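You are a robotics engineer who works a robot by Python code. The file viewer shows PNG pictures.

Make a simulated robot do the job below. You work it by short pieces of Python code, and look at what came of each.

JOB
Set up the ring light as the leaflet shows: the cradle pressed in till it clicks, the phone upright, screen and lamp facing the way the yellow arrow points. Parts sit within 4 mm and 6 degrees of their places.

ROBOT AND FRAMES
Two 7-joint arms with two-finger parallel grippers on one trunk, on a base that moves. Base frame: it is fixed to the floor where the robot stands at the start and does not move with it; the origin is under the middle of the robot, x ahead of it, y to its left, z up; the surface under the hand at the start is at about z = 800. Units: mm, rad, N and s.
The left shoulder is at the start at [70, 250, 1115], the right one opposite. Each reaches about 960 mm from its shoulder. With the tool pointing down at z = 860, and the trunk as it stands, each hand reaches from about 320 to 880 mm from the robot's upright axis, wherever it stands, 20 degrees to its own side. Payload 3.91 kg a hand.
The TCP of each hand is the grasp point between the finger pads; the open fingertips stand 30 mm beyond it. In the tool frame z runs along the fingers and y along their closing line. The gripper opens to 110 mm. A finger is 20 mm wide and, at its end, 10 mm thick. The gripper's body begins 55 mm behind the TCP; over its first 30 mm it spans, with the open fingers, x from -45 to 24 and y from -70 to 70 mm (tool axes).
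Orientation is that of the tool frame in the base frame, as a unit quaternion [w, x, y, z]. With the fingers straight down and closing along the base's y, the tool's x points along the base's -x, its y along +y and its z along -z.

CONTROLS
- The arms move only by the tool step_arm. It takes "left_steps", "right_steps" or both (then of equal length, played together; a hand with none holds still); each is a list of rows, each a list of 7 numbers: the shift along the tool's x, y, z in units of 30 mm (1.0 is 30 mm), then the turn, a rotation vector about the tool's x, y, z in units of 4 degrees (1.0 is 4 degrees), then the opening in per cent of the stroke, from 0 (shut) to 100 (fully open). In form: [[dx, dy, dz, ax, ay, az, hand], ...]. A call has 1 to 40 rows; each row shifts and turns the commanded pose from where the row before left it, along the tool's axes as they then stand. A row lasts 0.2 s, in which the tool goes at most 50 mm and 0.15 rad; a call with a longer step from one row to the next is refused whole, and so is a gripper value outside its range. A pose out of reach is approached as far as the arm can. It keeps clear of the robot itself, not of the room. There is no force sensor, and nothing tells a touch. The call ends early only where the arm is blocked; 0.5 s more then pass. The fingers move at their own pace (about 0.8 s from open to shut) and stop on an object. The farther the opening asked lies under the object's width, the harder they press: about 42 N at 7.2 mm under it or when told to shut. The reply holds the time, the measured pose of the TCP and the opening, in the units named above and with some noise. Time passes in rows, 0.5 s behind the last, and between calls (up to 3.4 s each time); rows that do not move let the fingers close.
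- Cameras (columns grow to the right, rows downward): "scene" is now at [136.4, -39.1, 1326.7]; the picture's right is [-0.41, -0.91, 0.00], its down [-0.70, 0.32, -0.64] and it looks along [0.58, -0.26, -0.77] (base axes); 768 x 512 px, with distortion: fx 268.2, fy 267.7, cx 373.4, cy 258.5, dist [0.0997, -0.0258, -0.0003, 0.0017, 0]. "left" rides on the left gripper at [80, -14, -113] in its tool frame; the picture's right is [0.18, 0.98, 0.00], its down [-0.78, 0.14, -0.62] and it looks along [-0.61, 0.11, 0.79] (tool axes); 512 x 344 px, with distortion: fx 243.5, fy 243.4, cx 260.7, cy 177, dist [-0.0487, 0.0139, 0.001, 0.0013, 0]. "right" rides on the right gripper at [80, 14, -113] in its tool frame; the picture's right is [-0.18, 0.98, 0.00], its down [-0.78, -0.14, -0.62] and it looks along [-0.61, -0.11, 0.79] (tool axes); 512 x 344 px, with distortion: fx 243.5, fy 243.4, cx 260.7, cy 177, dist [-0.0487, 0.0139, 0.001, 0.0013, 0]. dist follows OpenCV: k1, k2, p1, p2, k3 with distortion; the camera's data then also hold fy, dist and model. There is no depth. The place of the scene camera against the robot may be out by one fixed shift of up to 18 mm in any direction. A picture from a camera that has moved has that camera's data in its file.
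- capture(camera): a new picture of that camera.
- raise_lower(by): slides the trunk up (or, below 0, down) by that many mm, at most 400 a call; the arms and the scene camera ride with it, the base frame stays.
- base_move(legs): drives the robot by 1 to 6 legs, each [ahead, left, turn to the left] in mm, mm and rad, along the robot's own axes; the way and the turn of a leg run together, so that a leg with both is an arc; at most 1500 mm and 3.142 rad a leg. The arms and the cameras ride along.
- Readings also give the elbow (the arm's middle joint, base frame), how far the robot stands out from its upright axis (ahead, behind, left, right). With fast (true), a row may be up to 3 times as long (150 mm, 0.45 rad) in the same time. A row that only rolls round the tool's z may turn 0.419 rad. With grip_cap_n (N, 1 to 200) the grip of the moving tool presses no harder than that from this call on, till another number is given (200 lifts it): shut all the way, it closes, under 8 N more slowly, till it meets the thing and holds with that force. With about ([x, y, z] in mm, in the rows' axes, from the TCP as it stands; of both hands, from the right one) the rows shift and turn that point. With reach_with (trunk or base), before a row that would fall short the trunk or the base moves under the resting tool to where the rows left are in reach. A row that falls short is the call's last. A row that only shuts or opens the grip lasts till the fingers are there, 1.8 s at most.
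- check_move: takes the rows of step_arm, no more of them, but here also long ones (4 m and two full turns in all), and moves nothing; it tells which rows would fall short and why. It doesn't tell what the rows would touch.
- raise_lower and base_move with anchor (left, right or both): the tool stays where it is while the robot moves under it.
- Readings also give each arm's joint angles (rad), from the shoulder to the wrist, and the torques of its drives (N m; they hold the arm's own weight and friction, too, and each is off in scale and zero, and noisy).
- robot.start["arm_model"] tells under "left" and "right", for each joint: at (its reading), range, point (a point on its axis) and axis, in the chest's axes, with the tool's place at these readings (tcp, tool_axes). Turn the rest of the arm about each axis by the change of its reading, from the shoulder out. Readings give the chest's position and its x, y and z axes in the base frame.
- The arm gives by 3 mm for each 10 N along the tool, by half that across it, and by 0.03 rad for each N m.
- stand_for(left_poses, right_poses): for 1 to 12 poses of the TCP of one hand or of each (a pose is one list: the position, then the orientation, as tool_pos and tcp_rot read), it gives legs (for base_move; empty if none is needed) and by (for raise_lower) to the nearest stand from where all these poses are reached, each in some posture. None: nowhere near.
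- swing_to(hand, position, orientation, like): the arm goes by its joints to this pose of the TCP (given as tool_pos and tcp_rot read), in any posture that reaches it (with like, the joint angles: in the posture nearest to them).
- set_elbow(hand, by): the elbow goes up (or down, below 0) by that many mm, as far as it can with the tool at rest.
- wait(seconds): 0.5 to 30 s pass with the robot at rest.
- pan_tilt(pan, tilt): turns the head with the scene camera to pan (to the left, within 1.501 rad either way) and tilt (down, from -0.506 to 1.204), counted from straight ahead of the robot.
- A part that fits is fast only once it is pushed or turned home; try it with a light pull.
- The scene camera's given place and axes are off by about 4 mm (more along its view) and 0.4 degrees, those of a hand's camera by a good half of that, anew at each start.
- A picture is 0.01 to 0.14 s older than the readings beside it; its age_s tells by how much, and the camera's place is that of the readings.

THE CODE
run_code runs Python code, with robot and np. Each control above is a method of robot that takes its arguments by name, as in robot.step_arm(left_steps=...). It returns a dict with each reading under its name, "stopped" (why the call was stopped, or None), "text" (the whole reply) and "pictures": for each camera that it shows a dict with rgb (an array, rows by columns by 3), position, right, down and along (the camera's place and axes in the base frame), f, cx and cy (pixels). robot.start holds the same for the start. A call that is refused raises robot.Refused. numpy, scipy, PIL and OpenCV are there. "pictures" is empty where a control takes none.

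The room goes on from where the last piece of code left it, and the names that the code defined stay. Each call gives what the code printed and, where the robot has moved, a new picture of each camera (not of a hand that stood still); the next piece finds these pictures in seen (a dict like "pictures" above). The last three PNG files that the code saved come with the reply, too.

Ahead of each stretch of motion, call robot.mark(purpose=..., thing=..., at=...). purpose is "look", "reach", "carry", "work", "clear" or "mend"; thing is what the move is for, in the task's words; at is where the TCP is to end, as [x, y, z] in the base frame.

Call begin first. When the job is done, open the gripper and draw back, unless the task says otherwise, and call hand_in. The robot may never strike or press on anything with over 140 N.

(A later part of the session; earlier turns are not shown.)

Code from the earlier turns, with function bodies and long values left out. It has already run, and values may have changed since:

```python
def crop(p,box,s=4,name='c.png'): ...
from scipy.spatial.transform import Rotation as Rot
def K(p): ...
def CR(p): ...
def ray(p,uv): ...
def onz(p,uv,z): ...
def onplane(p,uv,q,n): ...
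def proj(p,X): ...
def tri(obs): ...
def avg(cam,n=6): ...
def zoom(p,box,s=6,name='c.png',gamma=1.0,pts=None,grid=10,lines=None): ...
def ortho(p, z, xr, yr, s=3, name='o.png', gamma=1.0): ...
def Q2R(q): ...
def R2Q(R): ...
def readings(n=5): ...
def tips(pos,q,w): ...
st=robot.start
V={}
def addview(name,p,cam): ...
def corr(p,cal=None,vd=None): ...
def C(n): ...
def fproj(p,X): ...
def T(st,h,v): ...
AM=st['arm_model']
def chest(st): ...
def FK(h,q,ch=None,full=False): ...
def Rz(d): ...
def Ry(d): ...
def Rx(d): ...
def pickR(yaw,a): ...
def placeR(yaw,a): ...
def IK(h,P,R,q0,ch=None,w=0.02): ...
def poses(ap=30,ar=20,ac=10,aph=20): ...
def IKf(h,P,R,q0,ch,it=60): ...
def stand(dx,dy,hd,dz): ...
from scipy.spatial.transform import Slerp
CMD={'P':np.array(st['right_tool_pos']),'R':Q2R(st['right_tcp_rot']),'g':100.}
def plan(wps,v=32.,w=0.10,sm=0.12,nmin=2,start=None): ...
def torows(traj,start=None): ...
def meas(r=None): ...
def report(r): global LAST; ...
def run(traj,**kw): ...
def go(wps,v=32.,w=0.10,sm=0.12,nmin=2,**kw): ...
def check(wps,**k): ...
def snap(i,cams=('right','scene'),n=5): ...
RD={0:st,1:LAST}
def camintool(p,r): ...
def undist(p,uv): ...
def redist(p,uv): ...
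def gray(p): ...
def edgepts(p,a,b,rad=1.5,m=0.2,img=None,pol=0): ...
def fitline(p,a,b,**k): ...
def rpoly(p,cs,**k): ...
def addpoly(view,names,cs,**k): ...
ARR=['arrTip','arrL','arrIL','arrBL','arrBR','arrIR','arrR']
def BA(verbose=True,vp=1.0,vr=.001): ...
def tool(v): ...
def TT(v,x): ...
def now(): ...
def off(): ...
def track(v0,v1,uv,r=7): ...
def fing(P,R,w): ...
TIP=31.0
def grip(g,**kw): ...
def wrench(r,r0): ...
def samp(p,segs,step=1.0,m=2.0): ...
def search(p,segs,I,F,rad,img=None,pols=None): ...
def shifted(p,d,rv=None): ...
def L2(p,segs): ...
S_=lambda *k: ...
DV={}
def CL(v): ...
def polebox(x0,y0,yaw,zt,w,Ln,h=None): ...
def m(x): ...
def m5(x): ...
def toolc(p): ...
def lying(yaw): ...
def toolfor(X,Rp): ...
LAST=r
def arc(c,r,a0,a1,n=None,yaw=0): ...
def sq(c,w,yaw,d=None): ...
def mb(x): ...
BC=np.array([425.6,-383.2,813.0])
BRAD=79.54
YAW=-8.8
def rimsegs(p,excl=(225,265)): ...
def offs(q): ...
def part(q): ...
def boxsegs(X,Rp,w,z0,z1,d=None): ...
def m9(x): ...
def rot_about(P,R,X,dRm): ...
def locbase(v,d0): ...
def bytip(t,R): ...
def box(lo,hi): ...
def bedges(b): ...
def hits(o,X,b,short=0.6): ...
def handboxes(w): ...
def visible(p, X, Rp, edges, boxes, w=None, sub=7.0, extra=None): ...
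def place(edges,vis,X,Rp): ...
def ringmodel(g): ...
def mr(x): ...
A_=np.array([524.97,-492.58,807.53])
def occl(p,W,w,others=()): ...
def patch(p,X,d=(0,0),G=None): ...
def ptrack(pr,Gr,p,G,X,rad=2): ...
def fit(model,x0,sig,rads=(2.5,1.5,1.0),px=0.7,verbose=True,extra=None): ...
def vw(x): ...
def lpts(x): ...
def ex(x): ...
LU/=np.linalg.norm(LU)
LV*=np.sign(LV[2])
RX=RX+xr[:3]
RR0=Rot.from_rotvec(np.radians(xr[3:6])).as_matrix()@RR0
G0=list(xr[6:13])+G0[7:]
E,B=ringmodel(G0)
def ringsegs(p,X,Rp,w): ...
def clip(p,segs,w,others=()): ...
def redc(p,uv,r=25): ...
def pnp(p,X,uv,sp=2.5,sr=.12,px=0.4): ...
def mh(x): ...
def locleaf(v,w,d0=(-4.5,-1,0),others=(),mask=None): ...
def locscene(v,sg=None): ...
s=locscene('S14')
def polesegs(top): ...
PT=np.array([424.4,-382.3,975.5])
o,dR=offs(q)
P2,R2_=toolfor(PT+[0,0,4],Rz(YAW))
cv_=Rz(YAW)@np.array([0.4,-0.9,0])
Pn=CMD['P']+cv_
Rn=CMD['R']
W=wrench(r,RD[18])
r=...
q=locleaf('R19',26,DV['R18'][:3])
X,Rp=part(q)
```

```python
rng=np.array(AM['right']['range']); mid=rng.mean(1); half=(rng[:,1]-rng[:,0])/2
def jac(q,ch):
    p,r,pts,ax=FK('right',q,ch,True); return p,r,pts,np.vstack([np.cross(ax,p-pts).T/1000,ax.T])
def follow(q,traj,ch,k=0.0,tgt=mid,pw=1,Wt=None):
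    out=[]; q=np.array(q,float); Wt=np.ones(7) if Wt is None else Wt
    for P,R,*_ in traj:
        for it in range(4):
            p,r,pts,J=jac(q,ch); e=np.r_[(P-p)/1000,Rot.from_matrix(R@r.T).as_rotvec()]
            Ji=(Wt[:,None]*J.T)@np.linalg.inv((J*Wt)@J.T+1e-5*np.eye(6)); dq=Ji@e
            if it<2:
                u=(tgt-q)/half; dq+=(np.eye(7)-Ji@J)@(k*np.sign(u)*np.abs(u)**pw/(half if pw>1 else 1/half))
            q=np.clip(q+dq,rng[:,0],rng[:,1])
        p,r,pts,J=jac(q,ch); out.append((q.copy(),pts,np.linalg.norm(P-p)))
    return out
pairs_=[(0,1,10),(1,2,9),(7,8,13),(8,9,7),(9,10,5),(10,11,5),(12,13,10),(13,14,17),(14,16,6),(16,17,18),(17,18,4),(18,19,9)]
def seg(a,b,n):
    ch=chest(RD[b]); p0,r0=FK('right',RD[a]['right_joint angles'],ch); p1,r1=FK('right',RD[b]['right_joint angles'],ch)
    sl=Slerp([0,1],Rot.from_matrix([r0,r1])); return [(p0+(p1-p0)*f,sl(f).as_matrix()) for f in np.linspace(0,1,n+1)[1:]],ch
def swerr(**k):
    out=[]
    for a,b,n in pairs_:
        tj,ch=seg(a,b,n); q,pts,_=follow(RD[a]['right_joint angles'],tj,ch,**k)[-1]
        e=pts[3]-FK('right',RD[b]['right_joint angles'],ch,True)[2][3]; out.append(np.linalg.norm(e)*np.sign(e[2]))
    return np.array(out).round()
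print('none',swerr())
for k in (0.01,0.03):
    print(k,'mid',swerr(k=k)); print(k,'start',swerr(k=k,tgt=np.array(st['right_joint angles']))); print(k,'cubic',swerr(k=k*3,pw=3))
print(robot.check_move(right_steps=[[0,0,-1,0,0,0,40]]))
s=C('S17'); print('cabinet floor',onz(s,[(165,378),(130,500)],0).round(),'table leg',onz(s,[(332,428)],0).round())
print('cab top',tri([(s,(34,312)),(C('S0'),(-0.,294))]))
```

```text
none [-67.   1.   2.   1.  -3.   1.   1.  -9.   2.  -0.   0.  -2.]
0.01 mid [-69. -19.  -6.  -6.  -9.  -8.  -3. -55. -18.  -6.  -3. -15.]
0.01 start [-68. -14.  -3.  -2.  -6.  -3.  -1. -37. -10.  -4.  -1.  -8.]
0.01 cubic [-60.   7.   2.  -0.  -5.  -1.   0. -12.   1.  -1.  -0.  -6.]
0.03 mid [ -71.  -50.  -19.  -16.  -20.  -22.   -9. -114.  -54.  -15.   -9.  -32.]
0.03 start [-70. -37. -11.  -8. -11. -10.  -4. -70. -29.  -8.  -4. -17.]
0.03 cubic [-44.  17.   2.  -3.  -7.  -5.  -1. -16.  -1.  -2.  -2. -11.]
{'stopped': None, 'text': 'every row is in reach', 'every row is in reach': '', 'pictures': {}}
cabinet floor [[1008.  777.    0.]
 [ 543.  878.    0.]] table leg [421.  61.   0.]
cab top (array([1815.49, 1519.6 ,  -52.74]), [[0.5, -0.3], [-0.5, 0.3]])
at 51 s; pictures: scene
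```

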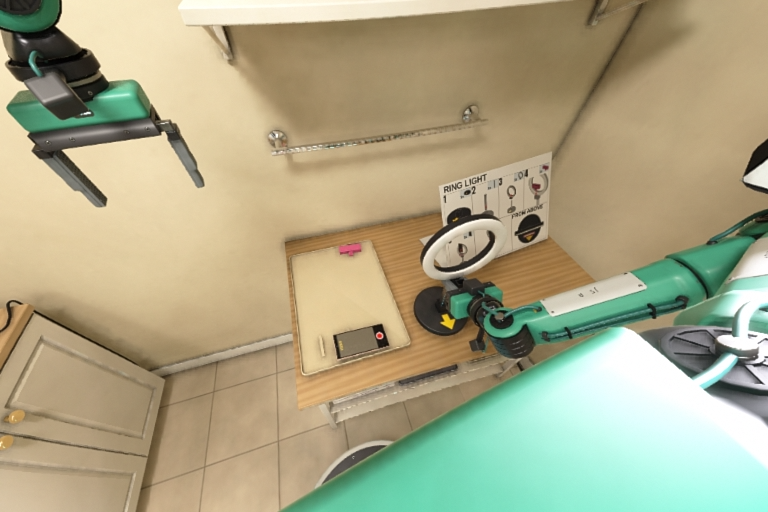

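```python
MOUTH=np.array([424.4,-381.8,947.7]); RY=Rz(YAW)
th=np.radians(np.arange(0,360,6)); RINGP=MOUTH+(np.c_[0*th,85*np.cos(th),130+85*np.sin(th)])@RY.T
CRP=MOUTH+np.array([[-33,y,z] for y in(-32,-16,0,16,32) for z in(60,)])@RY.T
LEAFP=np.array([A_+u*LU+v*LV for u in(0,50,100,200) for v in(0,75,150,225,300)])
OBS=np.vstack([RINGP,CRP,LEAFP])
def segd(a,b,X):
    t=np.clip((X-a)@(b-a)/((b-a)@(b-a)),0,1); return np.linalg.norm(X-a-t[:,None]*(b-a),axis=1).min()
def clear(pts): return min(segd(pts[1],pts[3],OBS)-65,segd(pts[3],pts[3]+1e-3,OBS)-80,segd(pts[3],pts[5],OBS)-50)-17
def sim(q,wps,ch,start,label='',show=True,**k):
    tj=plan(wps,start=start,**k); o=follow(q,tj,ch)
    Q=np.array([a for a,b,c in o]); m=np.minimum(Q-rng[:,0],rng[:,1]-Q)
    if show: print('  %-9s n %d clear %4.0f margin %.2f (j%d) err %.0f'%(label,len(tj),min(clear(b) for a,b,c in o),m.min(),m.min(0).argmin()+1,max(c for a,b,c in o)),Q[-1],o[-1][1][3].round())
    return Q[-1],{'P':tj[-1][0],'R':tj[-1][1],'g':0}
BLK=MOUTH+RY@[-33,0,50.5]
def scenario(dx,dy,hd,dz,ac=10,aph=15,dz2=None):
    ch=stand(0,0,0,202); q=np.array(LAST['right_joint angles']); P,R=FK('right',q,ch); s={'P':P,'R':R,'g':0}
    tip=P+TIP*R[:,2]; Rr=placeR(YAW,20)
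    q,s=sim(q,[(bytip(tip+RY@[-75,0,5],Rr),Rr)],ch,s,'retreat')
    ch=stand(dx,dy,hd,dz); P,R=FK('right',q,ch); s={'P':P,'R':R,'g':0}
    Rg=pickR(-15,ac); tg=np.array([766,-219,808.]); Rm=pickR(-10,-25)
    q,s=sim(q,[(bytip((600,-110,930),Rm),Rm),(bytip(tg+[0,0,45],Rg),Rg),(bytip(tg,Rg),Rg)],ch,s,'to cradle',sm=.25)
    Rp=placeR(YAW,ac); tp=BLK+RY@[2,0,8]; Rm=pickR(-10,-20); Rm2=placeR(YAW,ac+15)
    q,s=sim(q,[(bytip(tg+[0,0,45],Rg),Rg),(bytip((580,-130,930),Rm),Rm),(bytip((375,-220,1030),Rm2),Rm2),(bytip(tp+RY@[-12,0,45],Rp),Rp),(bytip(tp,Rp),Rp)],ch,s,'place cr',sm=.25)
    Rg=pickR(82,aph-5.5); tg=np.array([432,-125,811.]); Rm=Rz(20)@pickR(0,-45)
    q,s=sim(q,[(bytip(tp+RY@[-55,0,5],Rp),Rp),(bytip((370,-230,980),Rm),Rm),(bytip(tg+[0,0,50],Rg),Rg),(bytip(tg,Rg),Rg)],ch,s,'to phone',sm=.25)
    Rp=placeR(YAW,aph); tp=BLK+RY@[2,0,75]
    if dz2: 
        ch=stand(dx,dy,hd,dz2); s['P']=s['P']+[0,0,dz2-dz]
    q,s=sim(q,[(s['P']+[0,0,50],Rg),(bytip((370,-230,1060),Rm),Rm),(bytip(tp+RY@[-8,0,40],Rp),Rp),(bytip(tp,Rp),Rp)],ch,s,'place ph',sm=.25)
    q,s=sim(q,[(bytip(tp+RY@[-60,0,0],Rp),Rp)],ch,s,'leave')
for c in [(30,230,0,130),(45,300,0,130),(45,300,0,202),(45,300,8,202),(40,260,8,150)]:
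    print(c); scenario(*c)
```

```text
(30, 230, 0, 130)
  retreat   n 4 clear  110 margin 0.07 (j4) err 0 [ 0.76  1.41 -2.06  2.44 -0.92 -1.44  2.11] [ 119. -642. 1252.]
  to cradle n 19 clear  -25 margin 0.04 (j4) err 0 [ 1.28  0.44 -1.64  0.34  1.69 -1.43  0.15] [ 455. -171. 1138.]
  place cr  n 25 clear  -23 margin 0.00 (j4) err 79 [ 1.95  2.47 -2.28  2.19 -0.71 -0.02  1.76] [-178. -279. 1120.]
  to phone  n 28 clear   57 margin 0.00 (j2) err 73 [-1.14  2.57 -0.08  2.16  0.74 -0.22  0.82] [ 412. -239. 1368.]
  place ph  n 27 clear   66 margin 0.00 (j2) err 53 [ 0.73  2.23 -1.62  2.29  1.88  0.65 -0.27] [ -53. -349. 1416.]
  leave     n 3 clear  191 margin 0.17 (j4) err 0 [ 0.74  2.34 -1.77  2.35  1.67  0.73 -0.15] [ -81. -321. 1439.]
(45, 300, 0, 130)
  retreat   n 4 clear  110 margin 0.07 (j4) err 0 [ 0.76  1.41 -2.06  2.44 -0.92 -1.44  2.11] [ 119. -642. 1252.]
  to cradle n 19 clear   11 margin 0.04 (j4) err 14 [ 1.27  0.58 -1.64  0.43  1.7  -1.42  0.11] [ 446. -151. 1143.]
  place cr  n 25 clear   12 margin 0.00 (j4) err 2 [ 1.91  2.44 -2.19  2.01 -0.07  0.15  1.2 ] [-159. -221. 1136.]
  to phone  n 28 clear   72 margin 0.00 (j2) err 71 [-1.13  2.57 -0.24  2.14  0.26 -0.17  1.15] [ 424. -172. 1370.]
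  place ph  n 27 clear   80 margin 0.00 (j2) err 64 [ 1.43  2.33 -1.88  2.11  1.04  0.15  0.39] [-145. -253. 1276.]
  leave     n 3 clear  191 margin 0.12 (j2) err 0 [ 1.28  2.45 -1.89  2.15  0.98  0.32  0.44] [-170. -220. 1325.]
(45, 300, 0, 202)
  retreat   n 4 clear  110 margin 0.07 (j4) err 0 [ 0.76  1.41 -2.06  2.44 -0.92 -1.44  2.11] [ 119. -642. 1252.]
  to cradle n 19 clear   44 margin 0.00 (j1) err 1444 [-1.15 -0.4  -2.57  0.03 -2.86 -2.01  3.  ] [-224.  216. 1185.]
  place cr  n 25 clear  438 margin 0.00 (j1) err 1441 [-1.15 -0.4  -2.57  0.03 -2.86 -2.01  3.  ] [-224.  216. 1185.]
  to phone  n 28 clear  438 margin 0.00 (j1) err 1165 [-1.15 -0.4  -2.57  0.03 -2.86 -2.01  3.  ] [-224.  216. 1185.]
  place ph  n 27 clear  438 margin 0.00 (j1) err 1165 [-1.15 -0.4  -2.57  0.03 -2.86 -2.01  3.  ] [-224.  216. 1185.]
  leave     n 3 clear  438 margin 0.00 (j1) err 1153 [-1.15 -0.4  -2.57  0.03 -2.86 -2.01  3.  ] [-224.  216. 1185.]
(45, 300, 8, 202)
  retreat   n 4 clear  110 margin 0.07 (j4) err 0 [ 0.76  1.41 -2.06  2.44 -0.92 -1.44  2.11] [ 119. -642. 1252.]
  to cradle n 19 clear   41 margin 0.07 (j4) err 8 [ 1.13  0.67 -1.65  0.34  1.81 -1.31  0.03] [ 472. -129. 1179.]
  place cr  n 25 clear   43 margin 0.00 (j2) err 79 [ 2.06  2.57 -2.22  1.88 -0.45  0.32  1.38] [ -98. -206. 1152.]
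  to phone  n 28 clear   72 margin 0.00 (j1) err 90 [-1.15  2.57 -0.22  2.06  0.29 -0.3   1.01] [ 489. -114. 1435.]
  place ph  n 27 clear   80 margin 0.00 (j1) err 45 [ 1.67  2.55 -2.1   2.01  0.37  0.21  0.86] [-134. -219. 1277.]
  leave     n 3 clear  187 margin 0.00 (j2) err 45 [ 1.58  2.57 -2.12  2.04  0.39  0.33  0.81] [-142. -213. 1305.]
(40, 260, 8, 150)
  retreat   n 4 clear  110 margin 0.07 (j4) err 0 [ 0.76  1.41 -2.06  2.44 -0.92 -1.44  2.11] [ 119. -642. 1252.]
  to cradle n 19 clear  -10 margin 0.04 (j4) err 0 [ 1.22  0.77 -1.63  0.63  1.72 -1.36  0.23] [ 459. -202. 1161.]
  place cr  n 25 clear   -8 margin 0.00 (j2) err 68 [ 1.94  2.57 -2.17  2.08 -0.44  0.19  1.46] [-121. -249. 1136.]
  to phone  n 28 clear   72 margin 0.00 (j1) err 99 [-1.15  2.57 -0.2   2.18  0.5  -0.31  0.88] [ 484. -154. 1383.]
  place ph  n 27 clear   80 margin 0.00 (j2) err 21 [ 1.54  2.57 -1.99  2.18  0.78  0.12  0.54] [-146. -254. 1266.]
  leave     n 3 clear  178 margin 0.00 (j2) err 54 [ 1.39  2.57 -2.03  2.22  0.81  0.3   0.49] [-143. -253. 1314.]
at 51 s; pictures: none, as the robot has not moved
```

```python
def scenario2(Bs,As,ac=5,aph=15,dz2=None,yph=-125):
    ch=stand(0,0,0,202); q=np.array(LAST['right_joint angles']); P,R=FK('right',q,ch); s={'P':P,'R':R,'g':0}
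    tip=P+TIP*R[:,2]; Rr=placeR(YAW,20)
    q,s=sim(q,[(bytip(tip+RY@[-75,0,5],Rr),Rr)],ch,s,'retreat',show=False)
    ch=stand(*Bs); P,R=FK('right',q,ch); s={'P':P,'R':R,'g':0}; print('  at B',P.round())
    Rg=pickR(-15,ac); tg=np.array([766,-219,808.]); Rm=pickR(-10,-25)
    q,s=sim(q,[(bytip((620,-100,930),Rm),Rm),(bytip(tg+[0,0,45],Rg),Rg),(bytip(tg,Rg),Rg)],ch,s,'to cradle',sm=.25)
    Rp=placeR(YAW,ac); tp=BLK+RY@[2,0,8]; Rm=pickR(-10,-25); Rm2=placeR(YAW+Bs[2]-As[2],ac+15)
    chA=stand(*As); tA=tp+RY@[-45,60,45]; tB=ch[0]+ch[1]@chA[1].T@(tA-chA[0]); print('  tB',tB.round())
    q,s=sim(q,[(bytip(tg+[0,0,45],Rg),Rg),(bytip((620,-100,930),Rm),Rm),(bytip(tB,Rm2),Rm2)],ch,s,'fold',sm=.25)
    ch=chA; P,R=FK('right',q,ch); s={'P':P,'R':R,'g':0}
    q,s=sim(q,[(bytip(tp+RY@[0,0,25],Rp),Rp),(bytip(tp,Rp),Rp)],ch,s,'place cr',sm=.25)
    Rg=pickR(82,aph-5.5); tg=np.array([432,yph,811.]); Rm=Rz(15)@pickR(0,-50)
    q,s=sim(q,[(bytip(tp+RY@[-55,0,5],Rp),Rp),(bytip((360,-230,980),Rm),Rm),(bytip(tg+[0,0,50],Rg),Rg),(bytip(tg,Rg),Rg)],ch,s,'to phone',sm=.25)
    Rp=placeR(YAW,aph); tp=BLK+RY@[2,0,65]
    if dz2: 
        ch=stand(*As[:3],dz2); s['P']=s['P']+[0,0,dz2-As[3]]
    q,s=sim(q,[(s['P']+[0,0,50],Rg),(bytip((360,-230,1060),Rm),Rm),(bytip(tp+RY@[-8,0,35],Rp),Rp),(bytip(tp,Rp),Rp)],ch,s,'place ph',sm=.25)
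    q,s=sim(q,[(bytip(tp+RY@[-60,0,0],Rp),Rp)],ch,s,'leave')
for Bs,As in [((45,300,0,202),(-100,80,0,202)),((45,300,5,202),(-130,50,0,202)),((45,300,5,202),(-130,100,0,202)),((45,300,5,202),(-180,80,0,202))]:
    print(Bs,As); scenario2(Bs,As)
zoom(V['R7'],(0,0,512,150),3,'a.png',0.8,grid=20)
print(onz(C('R7'),[(0,2),(100,2),(180,2),(350,2),(490,2),(145,15),(100,70),(195,55),(335,50)],0).round())
```

```text
(45, 300, 0, 202) (-100, 80, 0, 202)
  at B [376. -66. 977.]
  to cradle n 18 clear   46 margin 0.00 (j4) err 26 [ 1.16  0.36 -1.67  0.03  1.82 -1.28 -0.12] [ 463.  -73. 1163.]
  tB [ 503.  -91. 1051.]
  fold      n 18 clear   85 margin 0.00 (j1) err 809 [-1.15  2.57 -0.26  2.49 -0.31 -1.78 -3.  ] [ 426. -172. 1435.]
  place cr  n 8 clear  125 margin 0.00 (j1) err 99 [-1.15  2.57 -0.27  2.18 -0.44 -1.96 -3.  ] [ 281. -393. 1435.]
  to phone  n 28 clear  -18 margin 0.00 (j1) err 196 [-1.15  2.57  0.55  1.76 -1.6   0.7  -3.  ] [ 288. -379. 1441.]
  place ph  n 26 clear   69 margin 0.00 (j1) err 184 [-0.46  0.52  0.38  2.34 -2.86  0.69 -2.72] [-167. -376. 1002.]
  leave     n 3 clear  186 margin 0.00 (j5) err 2 [-0.65  0.43  0.47  2.45 -2.86  0.62 -2.79] [-233. -345. 1020.]
(45, 300, 5, 202) (-130, 50, 0, 202)
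  at B [407. -36. 977.]
  to cradle n 19 clear   43 margin 0.07 (j4) err 0 [ 1.16  0.64 -1.68  0.38  1.79 -1.22  0.06] [ 458. -139. 1182.]
  tB [ 563.  -17. 1051.]
  fold      n 19 clear   45 margin 0.05 (j4) err 0 [ 1.14  1.39 -1.89  2.46 -0.4  -1.26  1.87] [ 248. -325. 1275.]
  place cr  n 6 clear  152 margin 0.08 (j4) err 0 [ 1.02  1.36 -1.94  2.15 -0.86 -1.23  2.22] [  22. -587. 1258.]
  to phone  n 28 clear   50 margin 0.14 (j4) err 0 [ 1.5   0.38 -2.28  1.52  1.48 -0.99 -0.22] [ 315. -334. 1278.]
  place ph  n 26 clear   53 margin 0.04 (j4) err 0 [ 1.41  1.5  -2.11  2.32 -0.49 -1.04  1.98] [ -19. -598. 1300.]
  leave     n 3 clear  186 margin 0.07 (j4) err 0 [ 1.35  1.6  -2.17  2.45 -0.62 -1.1   1.99] [ -57. -600. 1305.]
(45, 300, 5, 202) (-130, 100, 0, 202)
  at B [407. -36. 977.]
  to cradle n 19 clear   43 margin 0.07 (j4) err 0 [ 1.16  0.64 -1.68  0.38  1.79 -1.22  0.06] [ 458. -139. 1182.]
  tB [ 567.  -67. 1051.]
  fold      n 19 clear   45 margin 0.10 (j4) err 0 [ 1.16  1.54 -1.9   2.41 -0.43 -1.07  1.91] [ 198. -338. 1299.]
  place cr  n 6 clear  152 margin 0.13 (j4) err 0 [ 1.06  1.45 -1.97  2.09 -0.92 -1.13  2.33] [  -6. -545. 1278.]
  to phone  n 28 clear   56 margin 0.19 (j4) err 0 [ 1.47  0.51 -2.22  1.55  1.41 -1.03 -0.29] [ 293. -332. 1269.]
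  place ph  n 26 clear   58 margin 0.09 (j4) err 0 [ 1.53  1.62 -2.19  2.25 -0.53 -0.87  2.01] [ -63. -550. 1306.]
  leave     n 3 clear  186 margin 0.14 (j4) err 0 [ 1.49  1.74 -2.24  2.37 -0.65 -0.89  2.02] [-115. -547. 1310.]
(45, 300, 5, 202) (-180, 80, 0, 202)
  at B [407. -36. 977.]
  to cradle n 19 clear   43 margin 0.07 (j4) err 0 [ 1.16  0.64 -1.68  0.38  1.79 -1.22  0.06] [ 458. -139. 1182.]
  tB [ 616.  -42. 1051.]
  fold      n 19 clear   45 margin 0.19 (j4) err 0 [ 1.19  1.4  -1.83  2.33 -0.31 -1.1   1.86] [ 249. -326. 1280.]
  place cr  n 6 clear  152 margin 0.21 (j4) err 0 [ 1.05  1.34 -1.88  2.02 -0.82 -1.1   2.26] [ -19. -556. 1258.]
  to phone  n 28 clear   73 margin 0.26 (j3) err 0 [ 1.51  0.37 -2.31  1.36  1.6  -0.97 -0.41] [ 267. -301. 1281.]
  place ph  n 26 clear   79 margin 0.19 (j4) err 0 [ 1.47  1.47 -2.09  2.18 -0.43 -0.92  1.99] [ -52. -566. 1302.]
  leave     n 3 clear  186 margin 0.20 (j4) err 0 [ 1.43  1.57 -2.13  2.31 -0.53 -0.97  2.  ] [ -96. -570. 1305.]
[[ -808. -1488.     0.]
 [ -633.  -847.     0.]
 [ -503.  -388.     0.]
 [ -285.   458.     0.]
 [ -140.  1075.     0.]
 [ -484.  -592.     0.]
 [ -244.  -896.     0.]
 [ -195.  -349.     0.]
 [  -62.   343.     0.]]
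at 51 s; pictures: a.png
```

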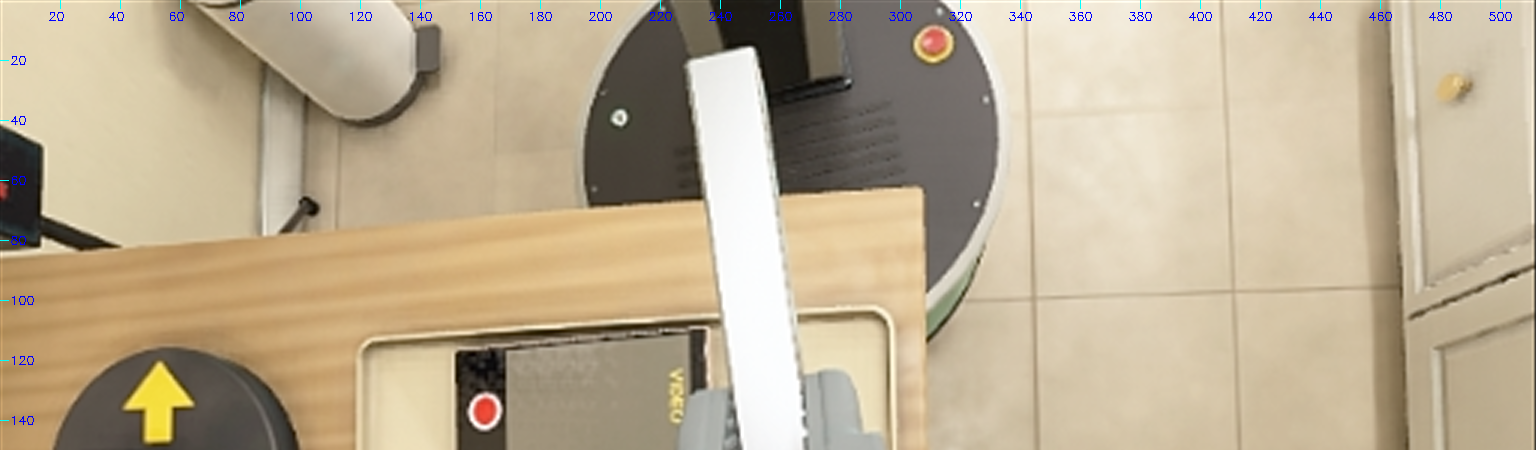

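```python
def scenario3(Bs,As,ac=10,aph=20,yph=-125,tA=(345,-230,1040)):
    ch=stand(0,0,0,202); q=np.array(LAST['right_joint angles']); P,R=FK('right',q,ch); s={'P':P,'R':R,'g':0}
    tip=P+TIP*R[:,2]; Rr=placeR(YAW,20)
    q,s=sim(q,[(bytip(tip+RY@[-60,0,5],Rr),Rr),(bytip(tip+RY@[-80,25,0],Rr),Rr)],ch,s,'retreat')
    ch=stand(*Bs); P,R=FK('right',q,ch); s={'P':P,'R':R,'g':0}; print('  at B',P.round())
    Rg=pickR(-15,ac); tg=np.array([766,-219,808.]); Rm=pickR(-12,-20)
    q,s=sim(q,[(bytip((680,-110,910),Rm),Rm),(bytip(tg+[0,0,45],Rg),Rg),(bytip(tg,Rg),Rg)],ch,s,'to cradle',sm=.25)
    Rp=placeR(YAW,ac); tp=BLK+RY@[2,0,8]; Rm2=placeR(YAW+Bs[2]-As[2],ac+25)
    chA=stand(*As); tB=ch[0]+ch[1]@chA[1].T@(np.array(tA)-chA[0]); print('  tB',tB.round())
    q,s=sim(q,[(bytip(tg+[0,0,45],Rg),Rg),(bytip(tB,Rm2),Rm2)],ch,s,'fold',sm=.25)
    ch=chA; P,R=FK('right',q,ch); s={'P':P,'R':R,'g':0}
    q,s=sim(q,[(bytip(tp+RY@[-20,0,45],Rm2),Rm2),(bytip(tp+RY@[0,0,25],Rp),Rp),(bytip(tp,Rp),Rp)],ch,s,'place cr',sm=.25)
    Rg=pickR(82,aph-5.5); tg=np.array([432,yph,811.]); Rm=Rz(15)@pickR(0,-50)
    q,s=sim(q,[(bytip(tp+RY@[-55,0,5],Rp),Rp),(bytip((360,-230,980),Rm),Rm),(bytip(tg+[0,0,50],Rg),Rg),(bytip(tg,Rg),Rg)],ch,s,'to phone',sm=.25)
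    Rp=placeR(YAW,aph); tp=BLK+RY@[2,0,65]
    q,s=sim(q,[(s['P']+[0,0,50],Rg),(bytip((360,-230,1060),Rm),Rm),(bytip(tp+RY@[-8,0,35],Rp),Rp),(bytip(tp,Rp),Rp)],ch,s,'place ph',sm=.25)
    q,s=sim(q,[(bytip(tp+RY@[-60,0,0],Rp),Rp)],ch,s,'leave')
for Bs,As in [((110,320,0,202),(-140,320,0,202)),((110,320,0,202),(-140,200,0,202)),((110,350,0,202),(-120,160,0,202))]:
    print(Bs,As); scenario3(Bs,As)
```

```text
(110, 320, 0, 202) (-140, 320, 0, 202)
  retreat   n 4 clear  113 margin 0.06 (j4) err 0 [ 0.74  1.32 -2.06  2.45 -0.9  -1.53  2.07] [ 142. -633. 1224.]
  at B [440. -21. 972.]
  to cradle n 18 clear   41 margin 0.06 (j4) err 0 [ 1.19  0.68 -1.77  0.57  1.81 -1.26  0.12] [ 479. -166. 1194.]
  tB [ 595. -230. 1040.]
  fold      n 15 clear   33 margin 0.33 (j4) err 0 [ 1.44  1.81 -1.94  2.19  0.24 -0.54  1.35] [ 101. -323. 1320.]
  place cr  n 12 clear  166 margin 0.00 (j3) err 82 [ 2.55  2.19 -2.57  1.66 -0.24  0.02  1.28] [-180. -263. 1124.]
  to phone  n 28 clear   47 margin 0.00 (j1) err 123 [-1.15  2.57  0.06  1.5  -1.05  0.41  2.36] [ 245. -147. 1436.]
  place ph  n 26 clear   93 margin 0.00 (j1) err 113 [ 0.92  1.76 -1.53  1.76 -1.04 -0.3   2.69] [-114. -327. 1352.]
  leave     n 3 clear  188 margin 0.19 (j7) err 0 [ 0.92  1.88 -1.63  1.88 -1.18 -0.38  2.81] [-153. -317. 1379.]
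(110, 320, 0, 202) (-140, 200, 0, 202)
  retreat   n 4 clear  113 margin 0.06 (j4) err 0 [ 0.74  1.32 -2.06  2.45 -0.9  -1.53  2.07] [ 142. -633. 1224.]
  at B [440. -21. 972.]
  to cradle n 18 clear   41 margin 0.06 (j4) err 0 [ 1.19  0.68 -1.77  0.57  1.81 -1.26  0.12] [ 479. -166. 1194.]
  tB [ 595. -110. 1040.]
  fold      n 15 clear   44 margin 0.12 (j4) err 0 [ 1.34  1.61 -1.9   2.4   0.07 -0.92  1.6 ] [ 182. -331. 1310.]
  place cr  n 12 clear  152 margin 0.11 (j3) err 0 [ 1.64  1.59 -2.45  1.93 -0.98 -0.8   2.49] [ -65. -450. 1302.]
  to phone  n 28 clear   86 margin 0.11 (j3) err 0 [ 1.38  0.69 -2.09  1.51  1.3  -1.16 -0.45] [ 242. -291. 1248.]
  place ph  n 26 clear   92 margin 0.09 (j3) err 0 [ 2.06  1.85 -2.47  2.06 -0.16 -0.45  1.56] [-150. -438. 1257.]
  leave     n 3 clear  188 margin 0.12 (j3) err 0 [ 1.94  2.02 -2.36  2.18 -0.16 -0.42  1.46] [-216. -416. 1246.]
(110, 350, 0, 202) (-120, 160, 0, 202)
  retreat   n 4 clear  113 margin 0.06 (j4) err 0 [ 0.74  1.32 -2.06  2.45 -0.9  -1.53  2.07] [ 142. -633. 1224.]
  at B [440.   9. 972.]
  to cradle n 18 clear   59 margin 0.06 (j4) err 0 [ 1.17  0.63 -1.75  0.4   1.84 -1.29 -0.01] [ 486. -121. 1184.]
  tB [ 575.  -40. 1040.]
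  fold      n 15 clear   62 margin 0.03 (j4) err 0 [ 1.32  1.55 -1.93  2.49  0.01 -1.07  1.67] [ 206. -300. 1303.]
  place cr  n 12 clear  152 margin 0.04 (j4) err 0 [ 1.49  1.59 -2.36  2.04 -0.93 -0.9   2.4 ] [ -43. -490. 1303.]
  to phone  n 28 clear   75 margin 0.19 (j3) err 0 [ 1.46  0.6  -2.23  1.58  1.34 -1.1  -0.32] [ 286. -303. 1269.]
  place ph  n 26 clear   77 margin 0.05 (j3) err 0 [ 2.07  1.89 -2.52  2.18 -0.19 -0.55  1.54] [-141. -474. 1249.]
  leave     n 3 clear  188 margin 0.08 (j3) err 0 [ 1.95  2.06 -2.42  2.3  -0.21 -0.51  1.45] [-210. -449. 1238.]
at 51 s; pictures: none, as the robot has not moved
```

```python
Pc=CMD['P']+[0,0,4.5]; Rc=CMD['R']; tip0=Pc+TIP*Rc[:,2]; Rr=placeR(YAW,20)
wps=[(bytip(tip0+RY@[-68,0,6],Rr),Rr,45),(bytip(tip0+RY@[-84,28,2],Rr),Rr,60)]
s0={'P':Pc,'R':Rc,'g':42}
tj=[(Pc,Rc,0),(Pc,Rc,42)]+plan(wps,v=22,w=0.09,start=s0)
print(robot.check_move(right_steps=torows(tj))['text'])
robot.mark(purpose='clear',thing='ring lamp',at=wps[-1][0].tolist())
r=run(tj)
snap(20); RD[20]=LAST
zoom(V['R20'],(130,40,350,215),6,'a.png',0.5)
zoom(V['S20'],(410,190,520,340),7,'b.png',0.7)
```

```text
every row is in reach
t 53.2 stopped None P [ 329.9 -338.   972.4] err [ 1.63 -0.86  1.32] roterr [ 0.09 -0.16  0.05] w 65.8
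 q [0.733, 1.304, -2.072, 2.45, -0.918, -1.55, 2.066] tau [5.69, 11.35, 2.64, 6.66, -1.0, -0.49, -0.01] elbow [143.5, -631.1, 1221.4] chest [4.3, -1.2, 1319.2]
at 53 s; pictures: scene, right, a.png, b.png
```

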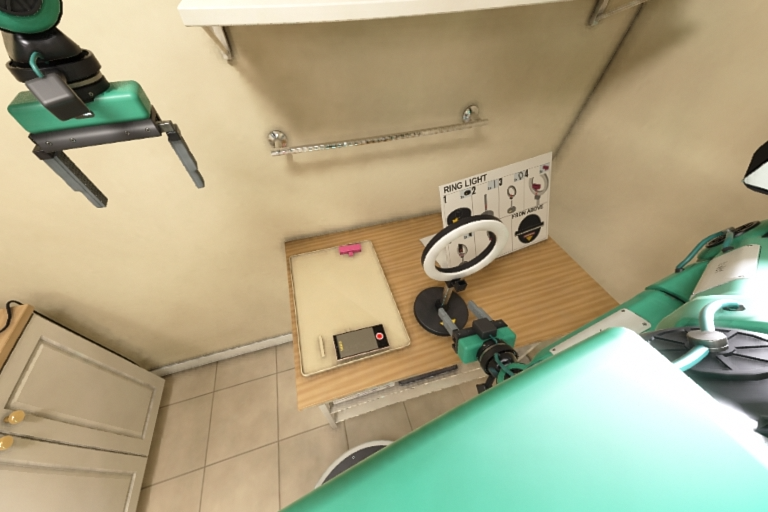

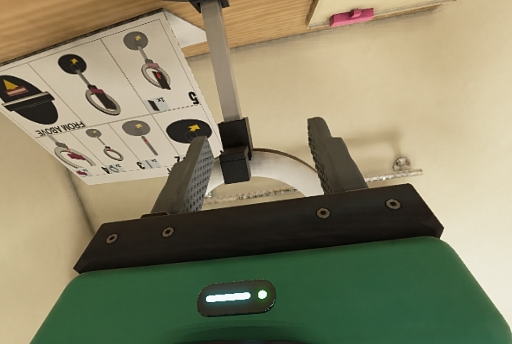

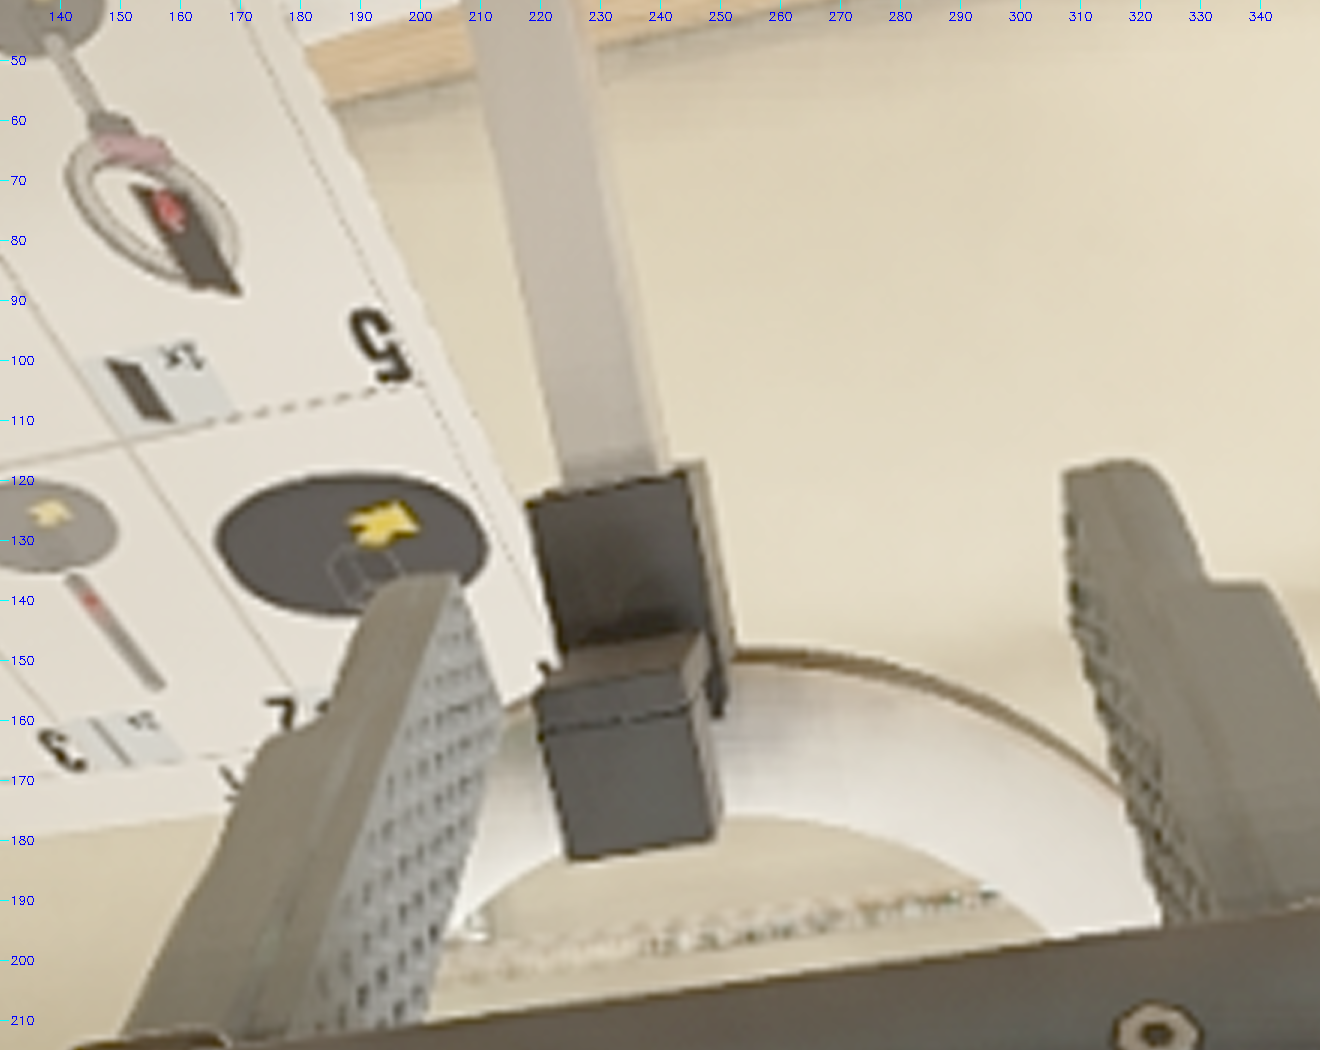

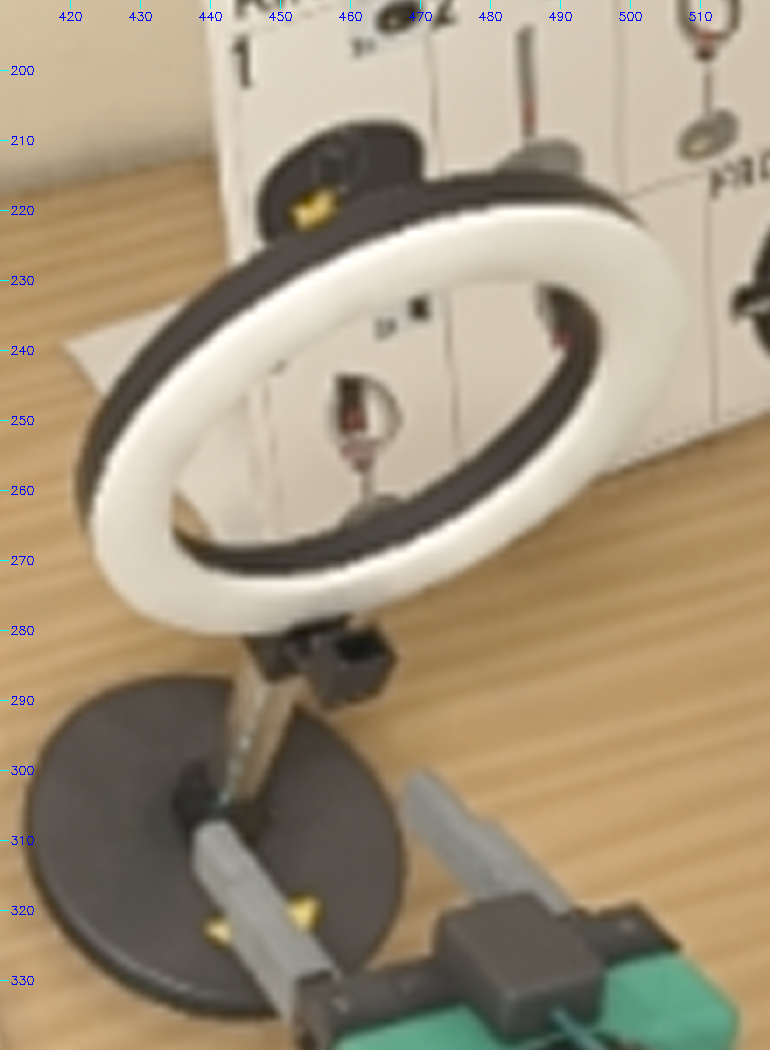

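```python
q=locleaf('R20',66,DV['R18'][:3],others=[(MOUTH,RY,[box((-45,-16,-130),(16,16,55))])])
s=C('S20'); ssg=arc(BC,BRAD,40,75)+S_('phBRn','phBRf')+S_('scBn','scBf','scTf','scTn','scBn')
s=locscene('S20',arc(BC,BRAD,40,75)+S_('phBRn','phBRf')+S_('scBn','scBf')+S_('scTn','scTf')+arc(BC+[0,0,-15],BRAD,130,200))
vis=visible(q,MOUTH,RY,E,B,66)
def pose(X,R,x): return X+R@x[:3],R@Rot.from_rotvec(np.radians(x[3:6])).as_matrix()
def circ(X,Rp,fx,r,a0,a1):
    return [(X+Rp@[fx,a[0],130+a[1]],X+Rp@[fx,b[0],130+b[1]]) for a,b in arc((0,0,0),r,a0,a1)]
def mm(x):
    X,Rp=pose(MOUTH,RY,x); return [(q,place(E,vis,X,Rp)),(s,place(E,viss,X,Rp))]
viss=[v for v in visible(s,MOUTH,RY,E,B+[box((-11,-60,33),(11,60,60))]) if E[v[0]][0][0]<-20]
x=fit(mm,np.zeros(6),[2,1,1,2,1,1.5],rads=(2.5,1.5,1.0),px=0.6,verbose=2)
X20,R20=pose(MOUTH,RY,x); print(X20,X20+R20@[-33,0,50.5])
zoom(q,(200,100,275,195),10,'a.png',0.5,lines=L2(*mm(x)[0]))
zoom(s,(410,205,520,300),11,'b.png',0.7,lines=L2(*mm(x)[1])+L2(s,circ(X20,R20,-10.5,97,0,360)+circ(X20,R20,-10.5,72,0,360)))
big=avg('scene',16); zoom(big,(442,272,472,296),40,'c.png',0.45,grid=5)
```

```text
pnp [-0.45 -0.96 -0.67 -0.05 -0.    0.4 ] sd [0.75 0.4  0.68 0.05 0.09 0.07] rms px 0.4061657081552724 n 49
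pnp [-0.32 -0.49 -0.49 -0.08  0.05  0.37] sd [0.74 0.4  0.68 0.05 0.09 0.07] rms px 0.16042328701396996 n 48
DV [-6.55 -0.58 -2.16 -0.08  0.05  0.37]
x [-0.07 -0.97  2.71] 
sd [0.87 0.42 2.12]
x [-1.54 -0.63  0.65 -0.08 -1.99 -0.53] 
sd [0.51 0.14 0.14 0.3  0.27 0.24]
  res [0.39, 1.07, 0.33, -0.29, -0.08, 0.07, 0.02, 0.24, -0.01, -0.3, 0.27, -0.15, -0.29, -0.15, -0.05]
  res [-0.93, 0.07, -0.47, -0.43, 0.79, -0.53, 0.69, 0.51, -1.4]
[ 422.79 -382.18  948.35] [ 388.52 -376.49  997.67]
at 53 s; pictures: a.png, b.png, c.png
```

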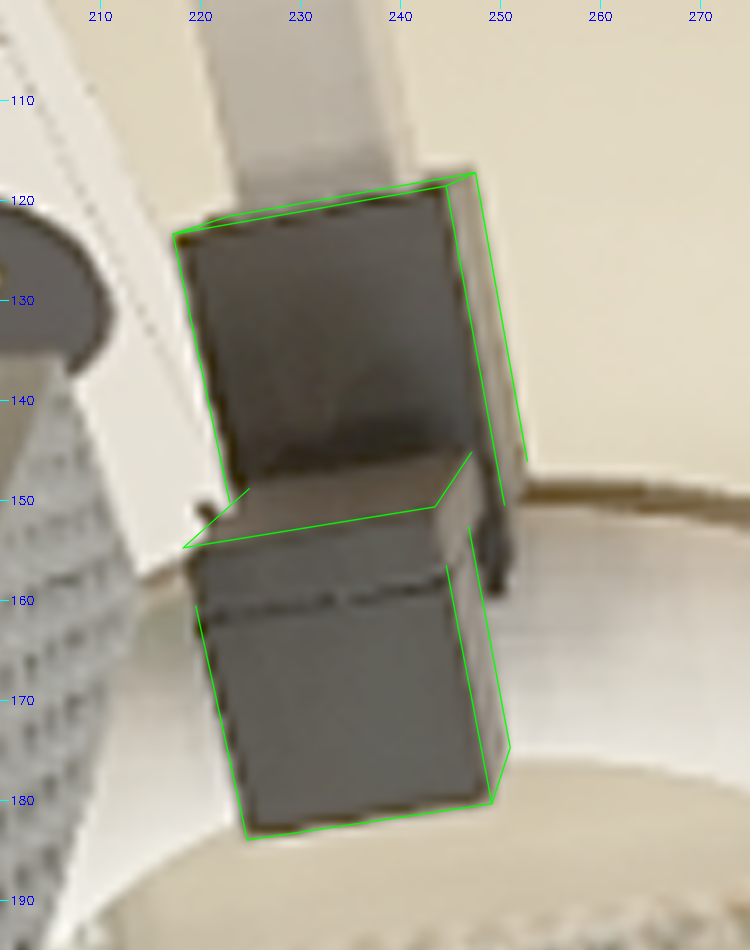

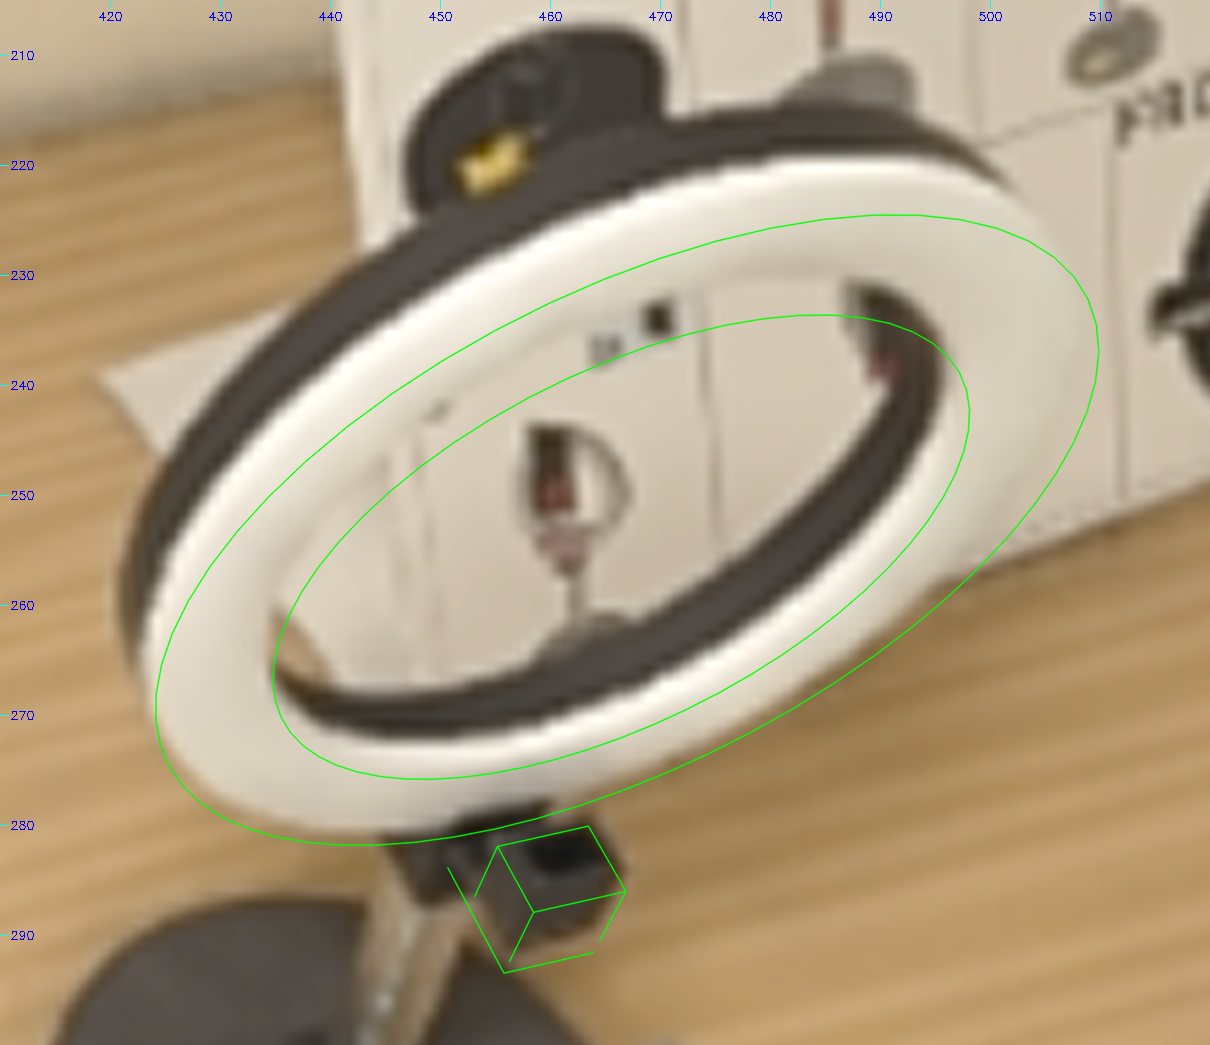

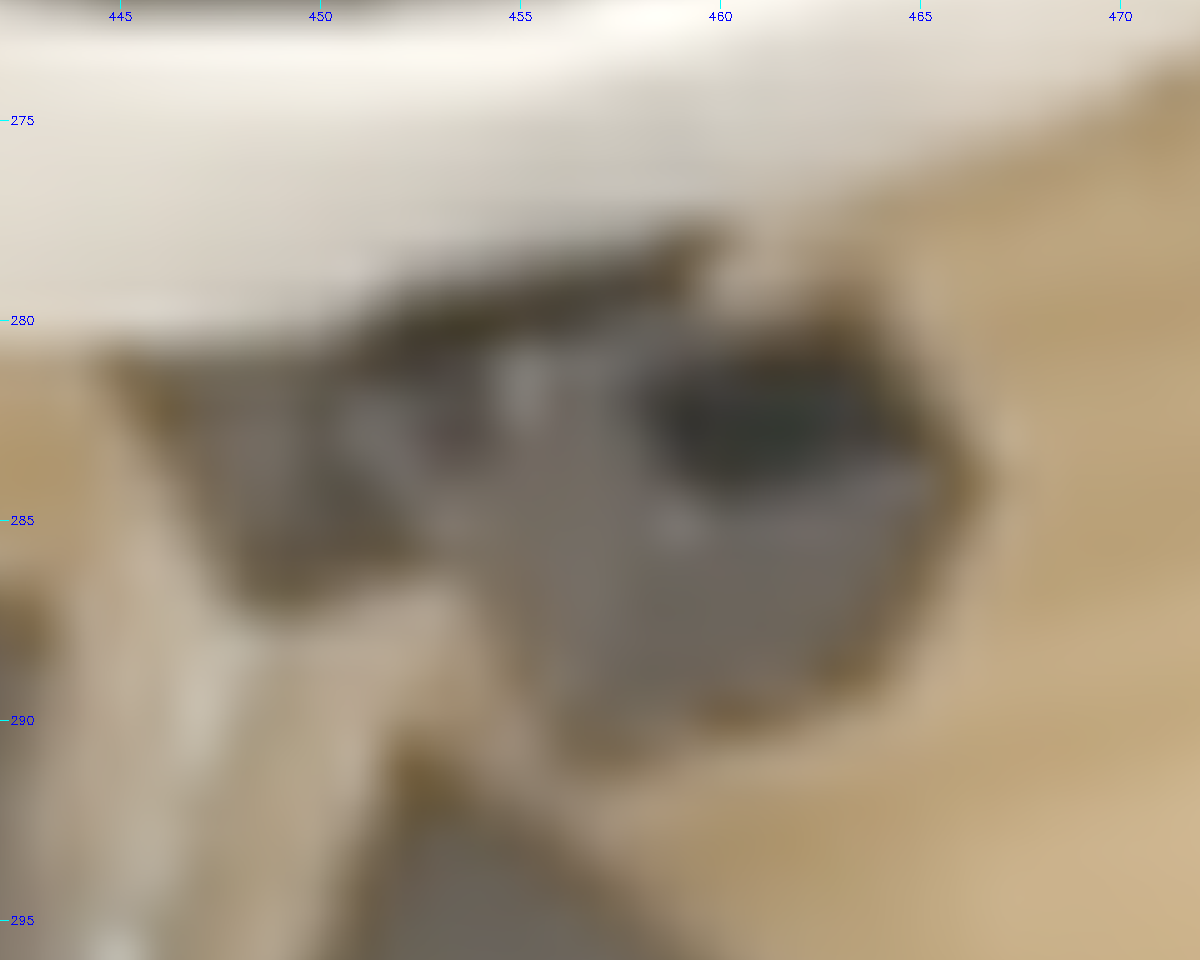

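```python
def ringedges(g):
    # black/white boundary on the outer and the inner wall
    ro,ri,fb,rc=g; a=np.radians(np.arange(0,361,6)); k=1+np.radians(6)**2/12
    return [[(np.array([fb,r*k*np.cos(t0),rc+r*k*np.sin(t0)]),np.array([fb,r*k*np.cos(t1),rc+r*k*np.sin(t1)])) for t0,t1 in zip(a[:-1],a[1:])] for r in(ro,ri)]
def ringvis(p,X,Rp,g,w=None,extra=None,thr=0.3):
    o=Rp.T@(p['position']-X); out=[]
    for j,(es,sgn) in enumerate(zip(ringedges(g),(1,-1))):
        for i,(a,b) in enumerate(es):
            m=(a+b)/2; n=np.array([0,m[1],m[2]-g[3]]); n=sgn*n/np.linalg.norm(n); d=o-m; d/=np.linalg.norm(d)
            if n@d<thr or d[0]>-0.25 or (m[2]<70 and abs(m[1])<45): continue
            W=X+np.array([a,b])@Rp.T; u=fproj(p,W); H,Wd=p['rgb'].shape[:2]
            if u.min()<3 or u[:,0].max()>Wd-4 or u[:,1].max()>H-4: continue
            if any(hits(o,np.array([a,b]),box(bx[0]-3,bx[1]+3)).any() for bx in B): continue
            if w is not None and occl(p,W,w).any(): continue
            if extra is not None and not extra(u): continue
            out.append((j,i))
    return out
def ringplace(g,vis,X,Rp):
    Es=ringedges(g); return [(X+Rp@Es[j][i][0],X+Rp@Es[j][i][1]) for j,i in vis]
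GR=[97,72,-4,130]
LV_={'R0':110,'R1':110,'R2':40,'R3':22,'R4':22,'R5':15,'R13':66,'R8':15,'R14':44}
CL_={v:CL(v) for v in LV_}; RX0=RX.copy(); RR00=lying(-9.65)
VB={v:visible(CL_[v],RX,RR0,E,B,w) for v,w in LV_.items()}
VC={v:ringvis(CL_[v],RX0,RR00,GR,w) for v,w in LV_.items() if v in('R13','R8','R0','R3','R2')}
def ml(x):
    Ex,_=ringmodel([x[6],28,*x[7:12]]+G0[7:]); X,Rp=pose(RX0,RR00,x)
    return [(CL_[v],place(Ex,VB[v],X,Rp)) for v in LV_ if VB[v]]+[(CL_[v],ringplace(x[12:16],VC[v],X,Rp)) for v in VC if VC[v]]
x=fit(ml,np.r_[np.zeros(6),12.9,10.8,41.8,24.5,50.5,24.3,GR],[1]*3+[1]*3+[1]*6+[2,2,2,2],rads=(2.5,1.5,1.0),px=0.6)
XL=x; M=ml(x)
zoom(V['R13'],(350,8,505,155),8,'a.png',0.6,lines=L2(CL_['R13'],sum([m[1] for m in M if m[0] is CL_['R13']],[])))
zoom(V['R3'],(5,145,165,240),8,'b.png',0.45,lines=L2(CL_['R3'],sum([m[1] for m in M if m[0] is CL_['R3']],[])))
```

```text
x [ -0.12   0.08   0.     0.12  -0.56  -0.05  12.96  10.78  41.97  24.34  50.29  25.64  97.03  71.53  -4.9  128.65] 
sd [0.06 0.05 0.03 0.09 0.09 0.08 0.02 0.04 0.08 0.06 0.08 0.12 0.41 0.41 0.51 0.4 ]
at 53 s; pictures: a.png, b.png
```

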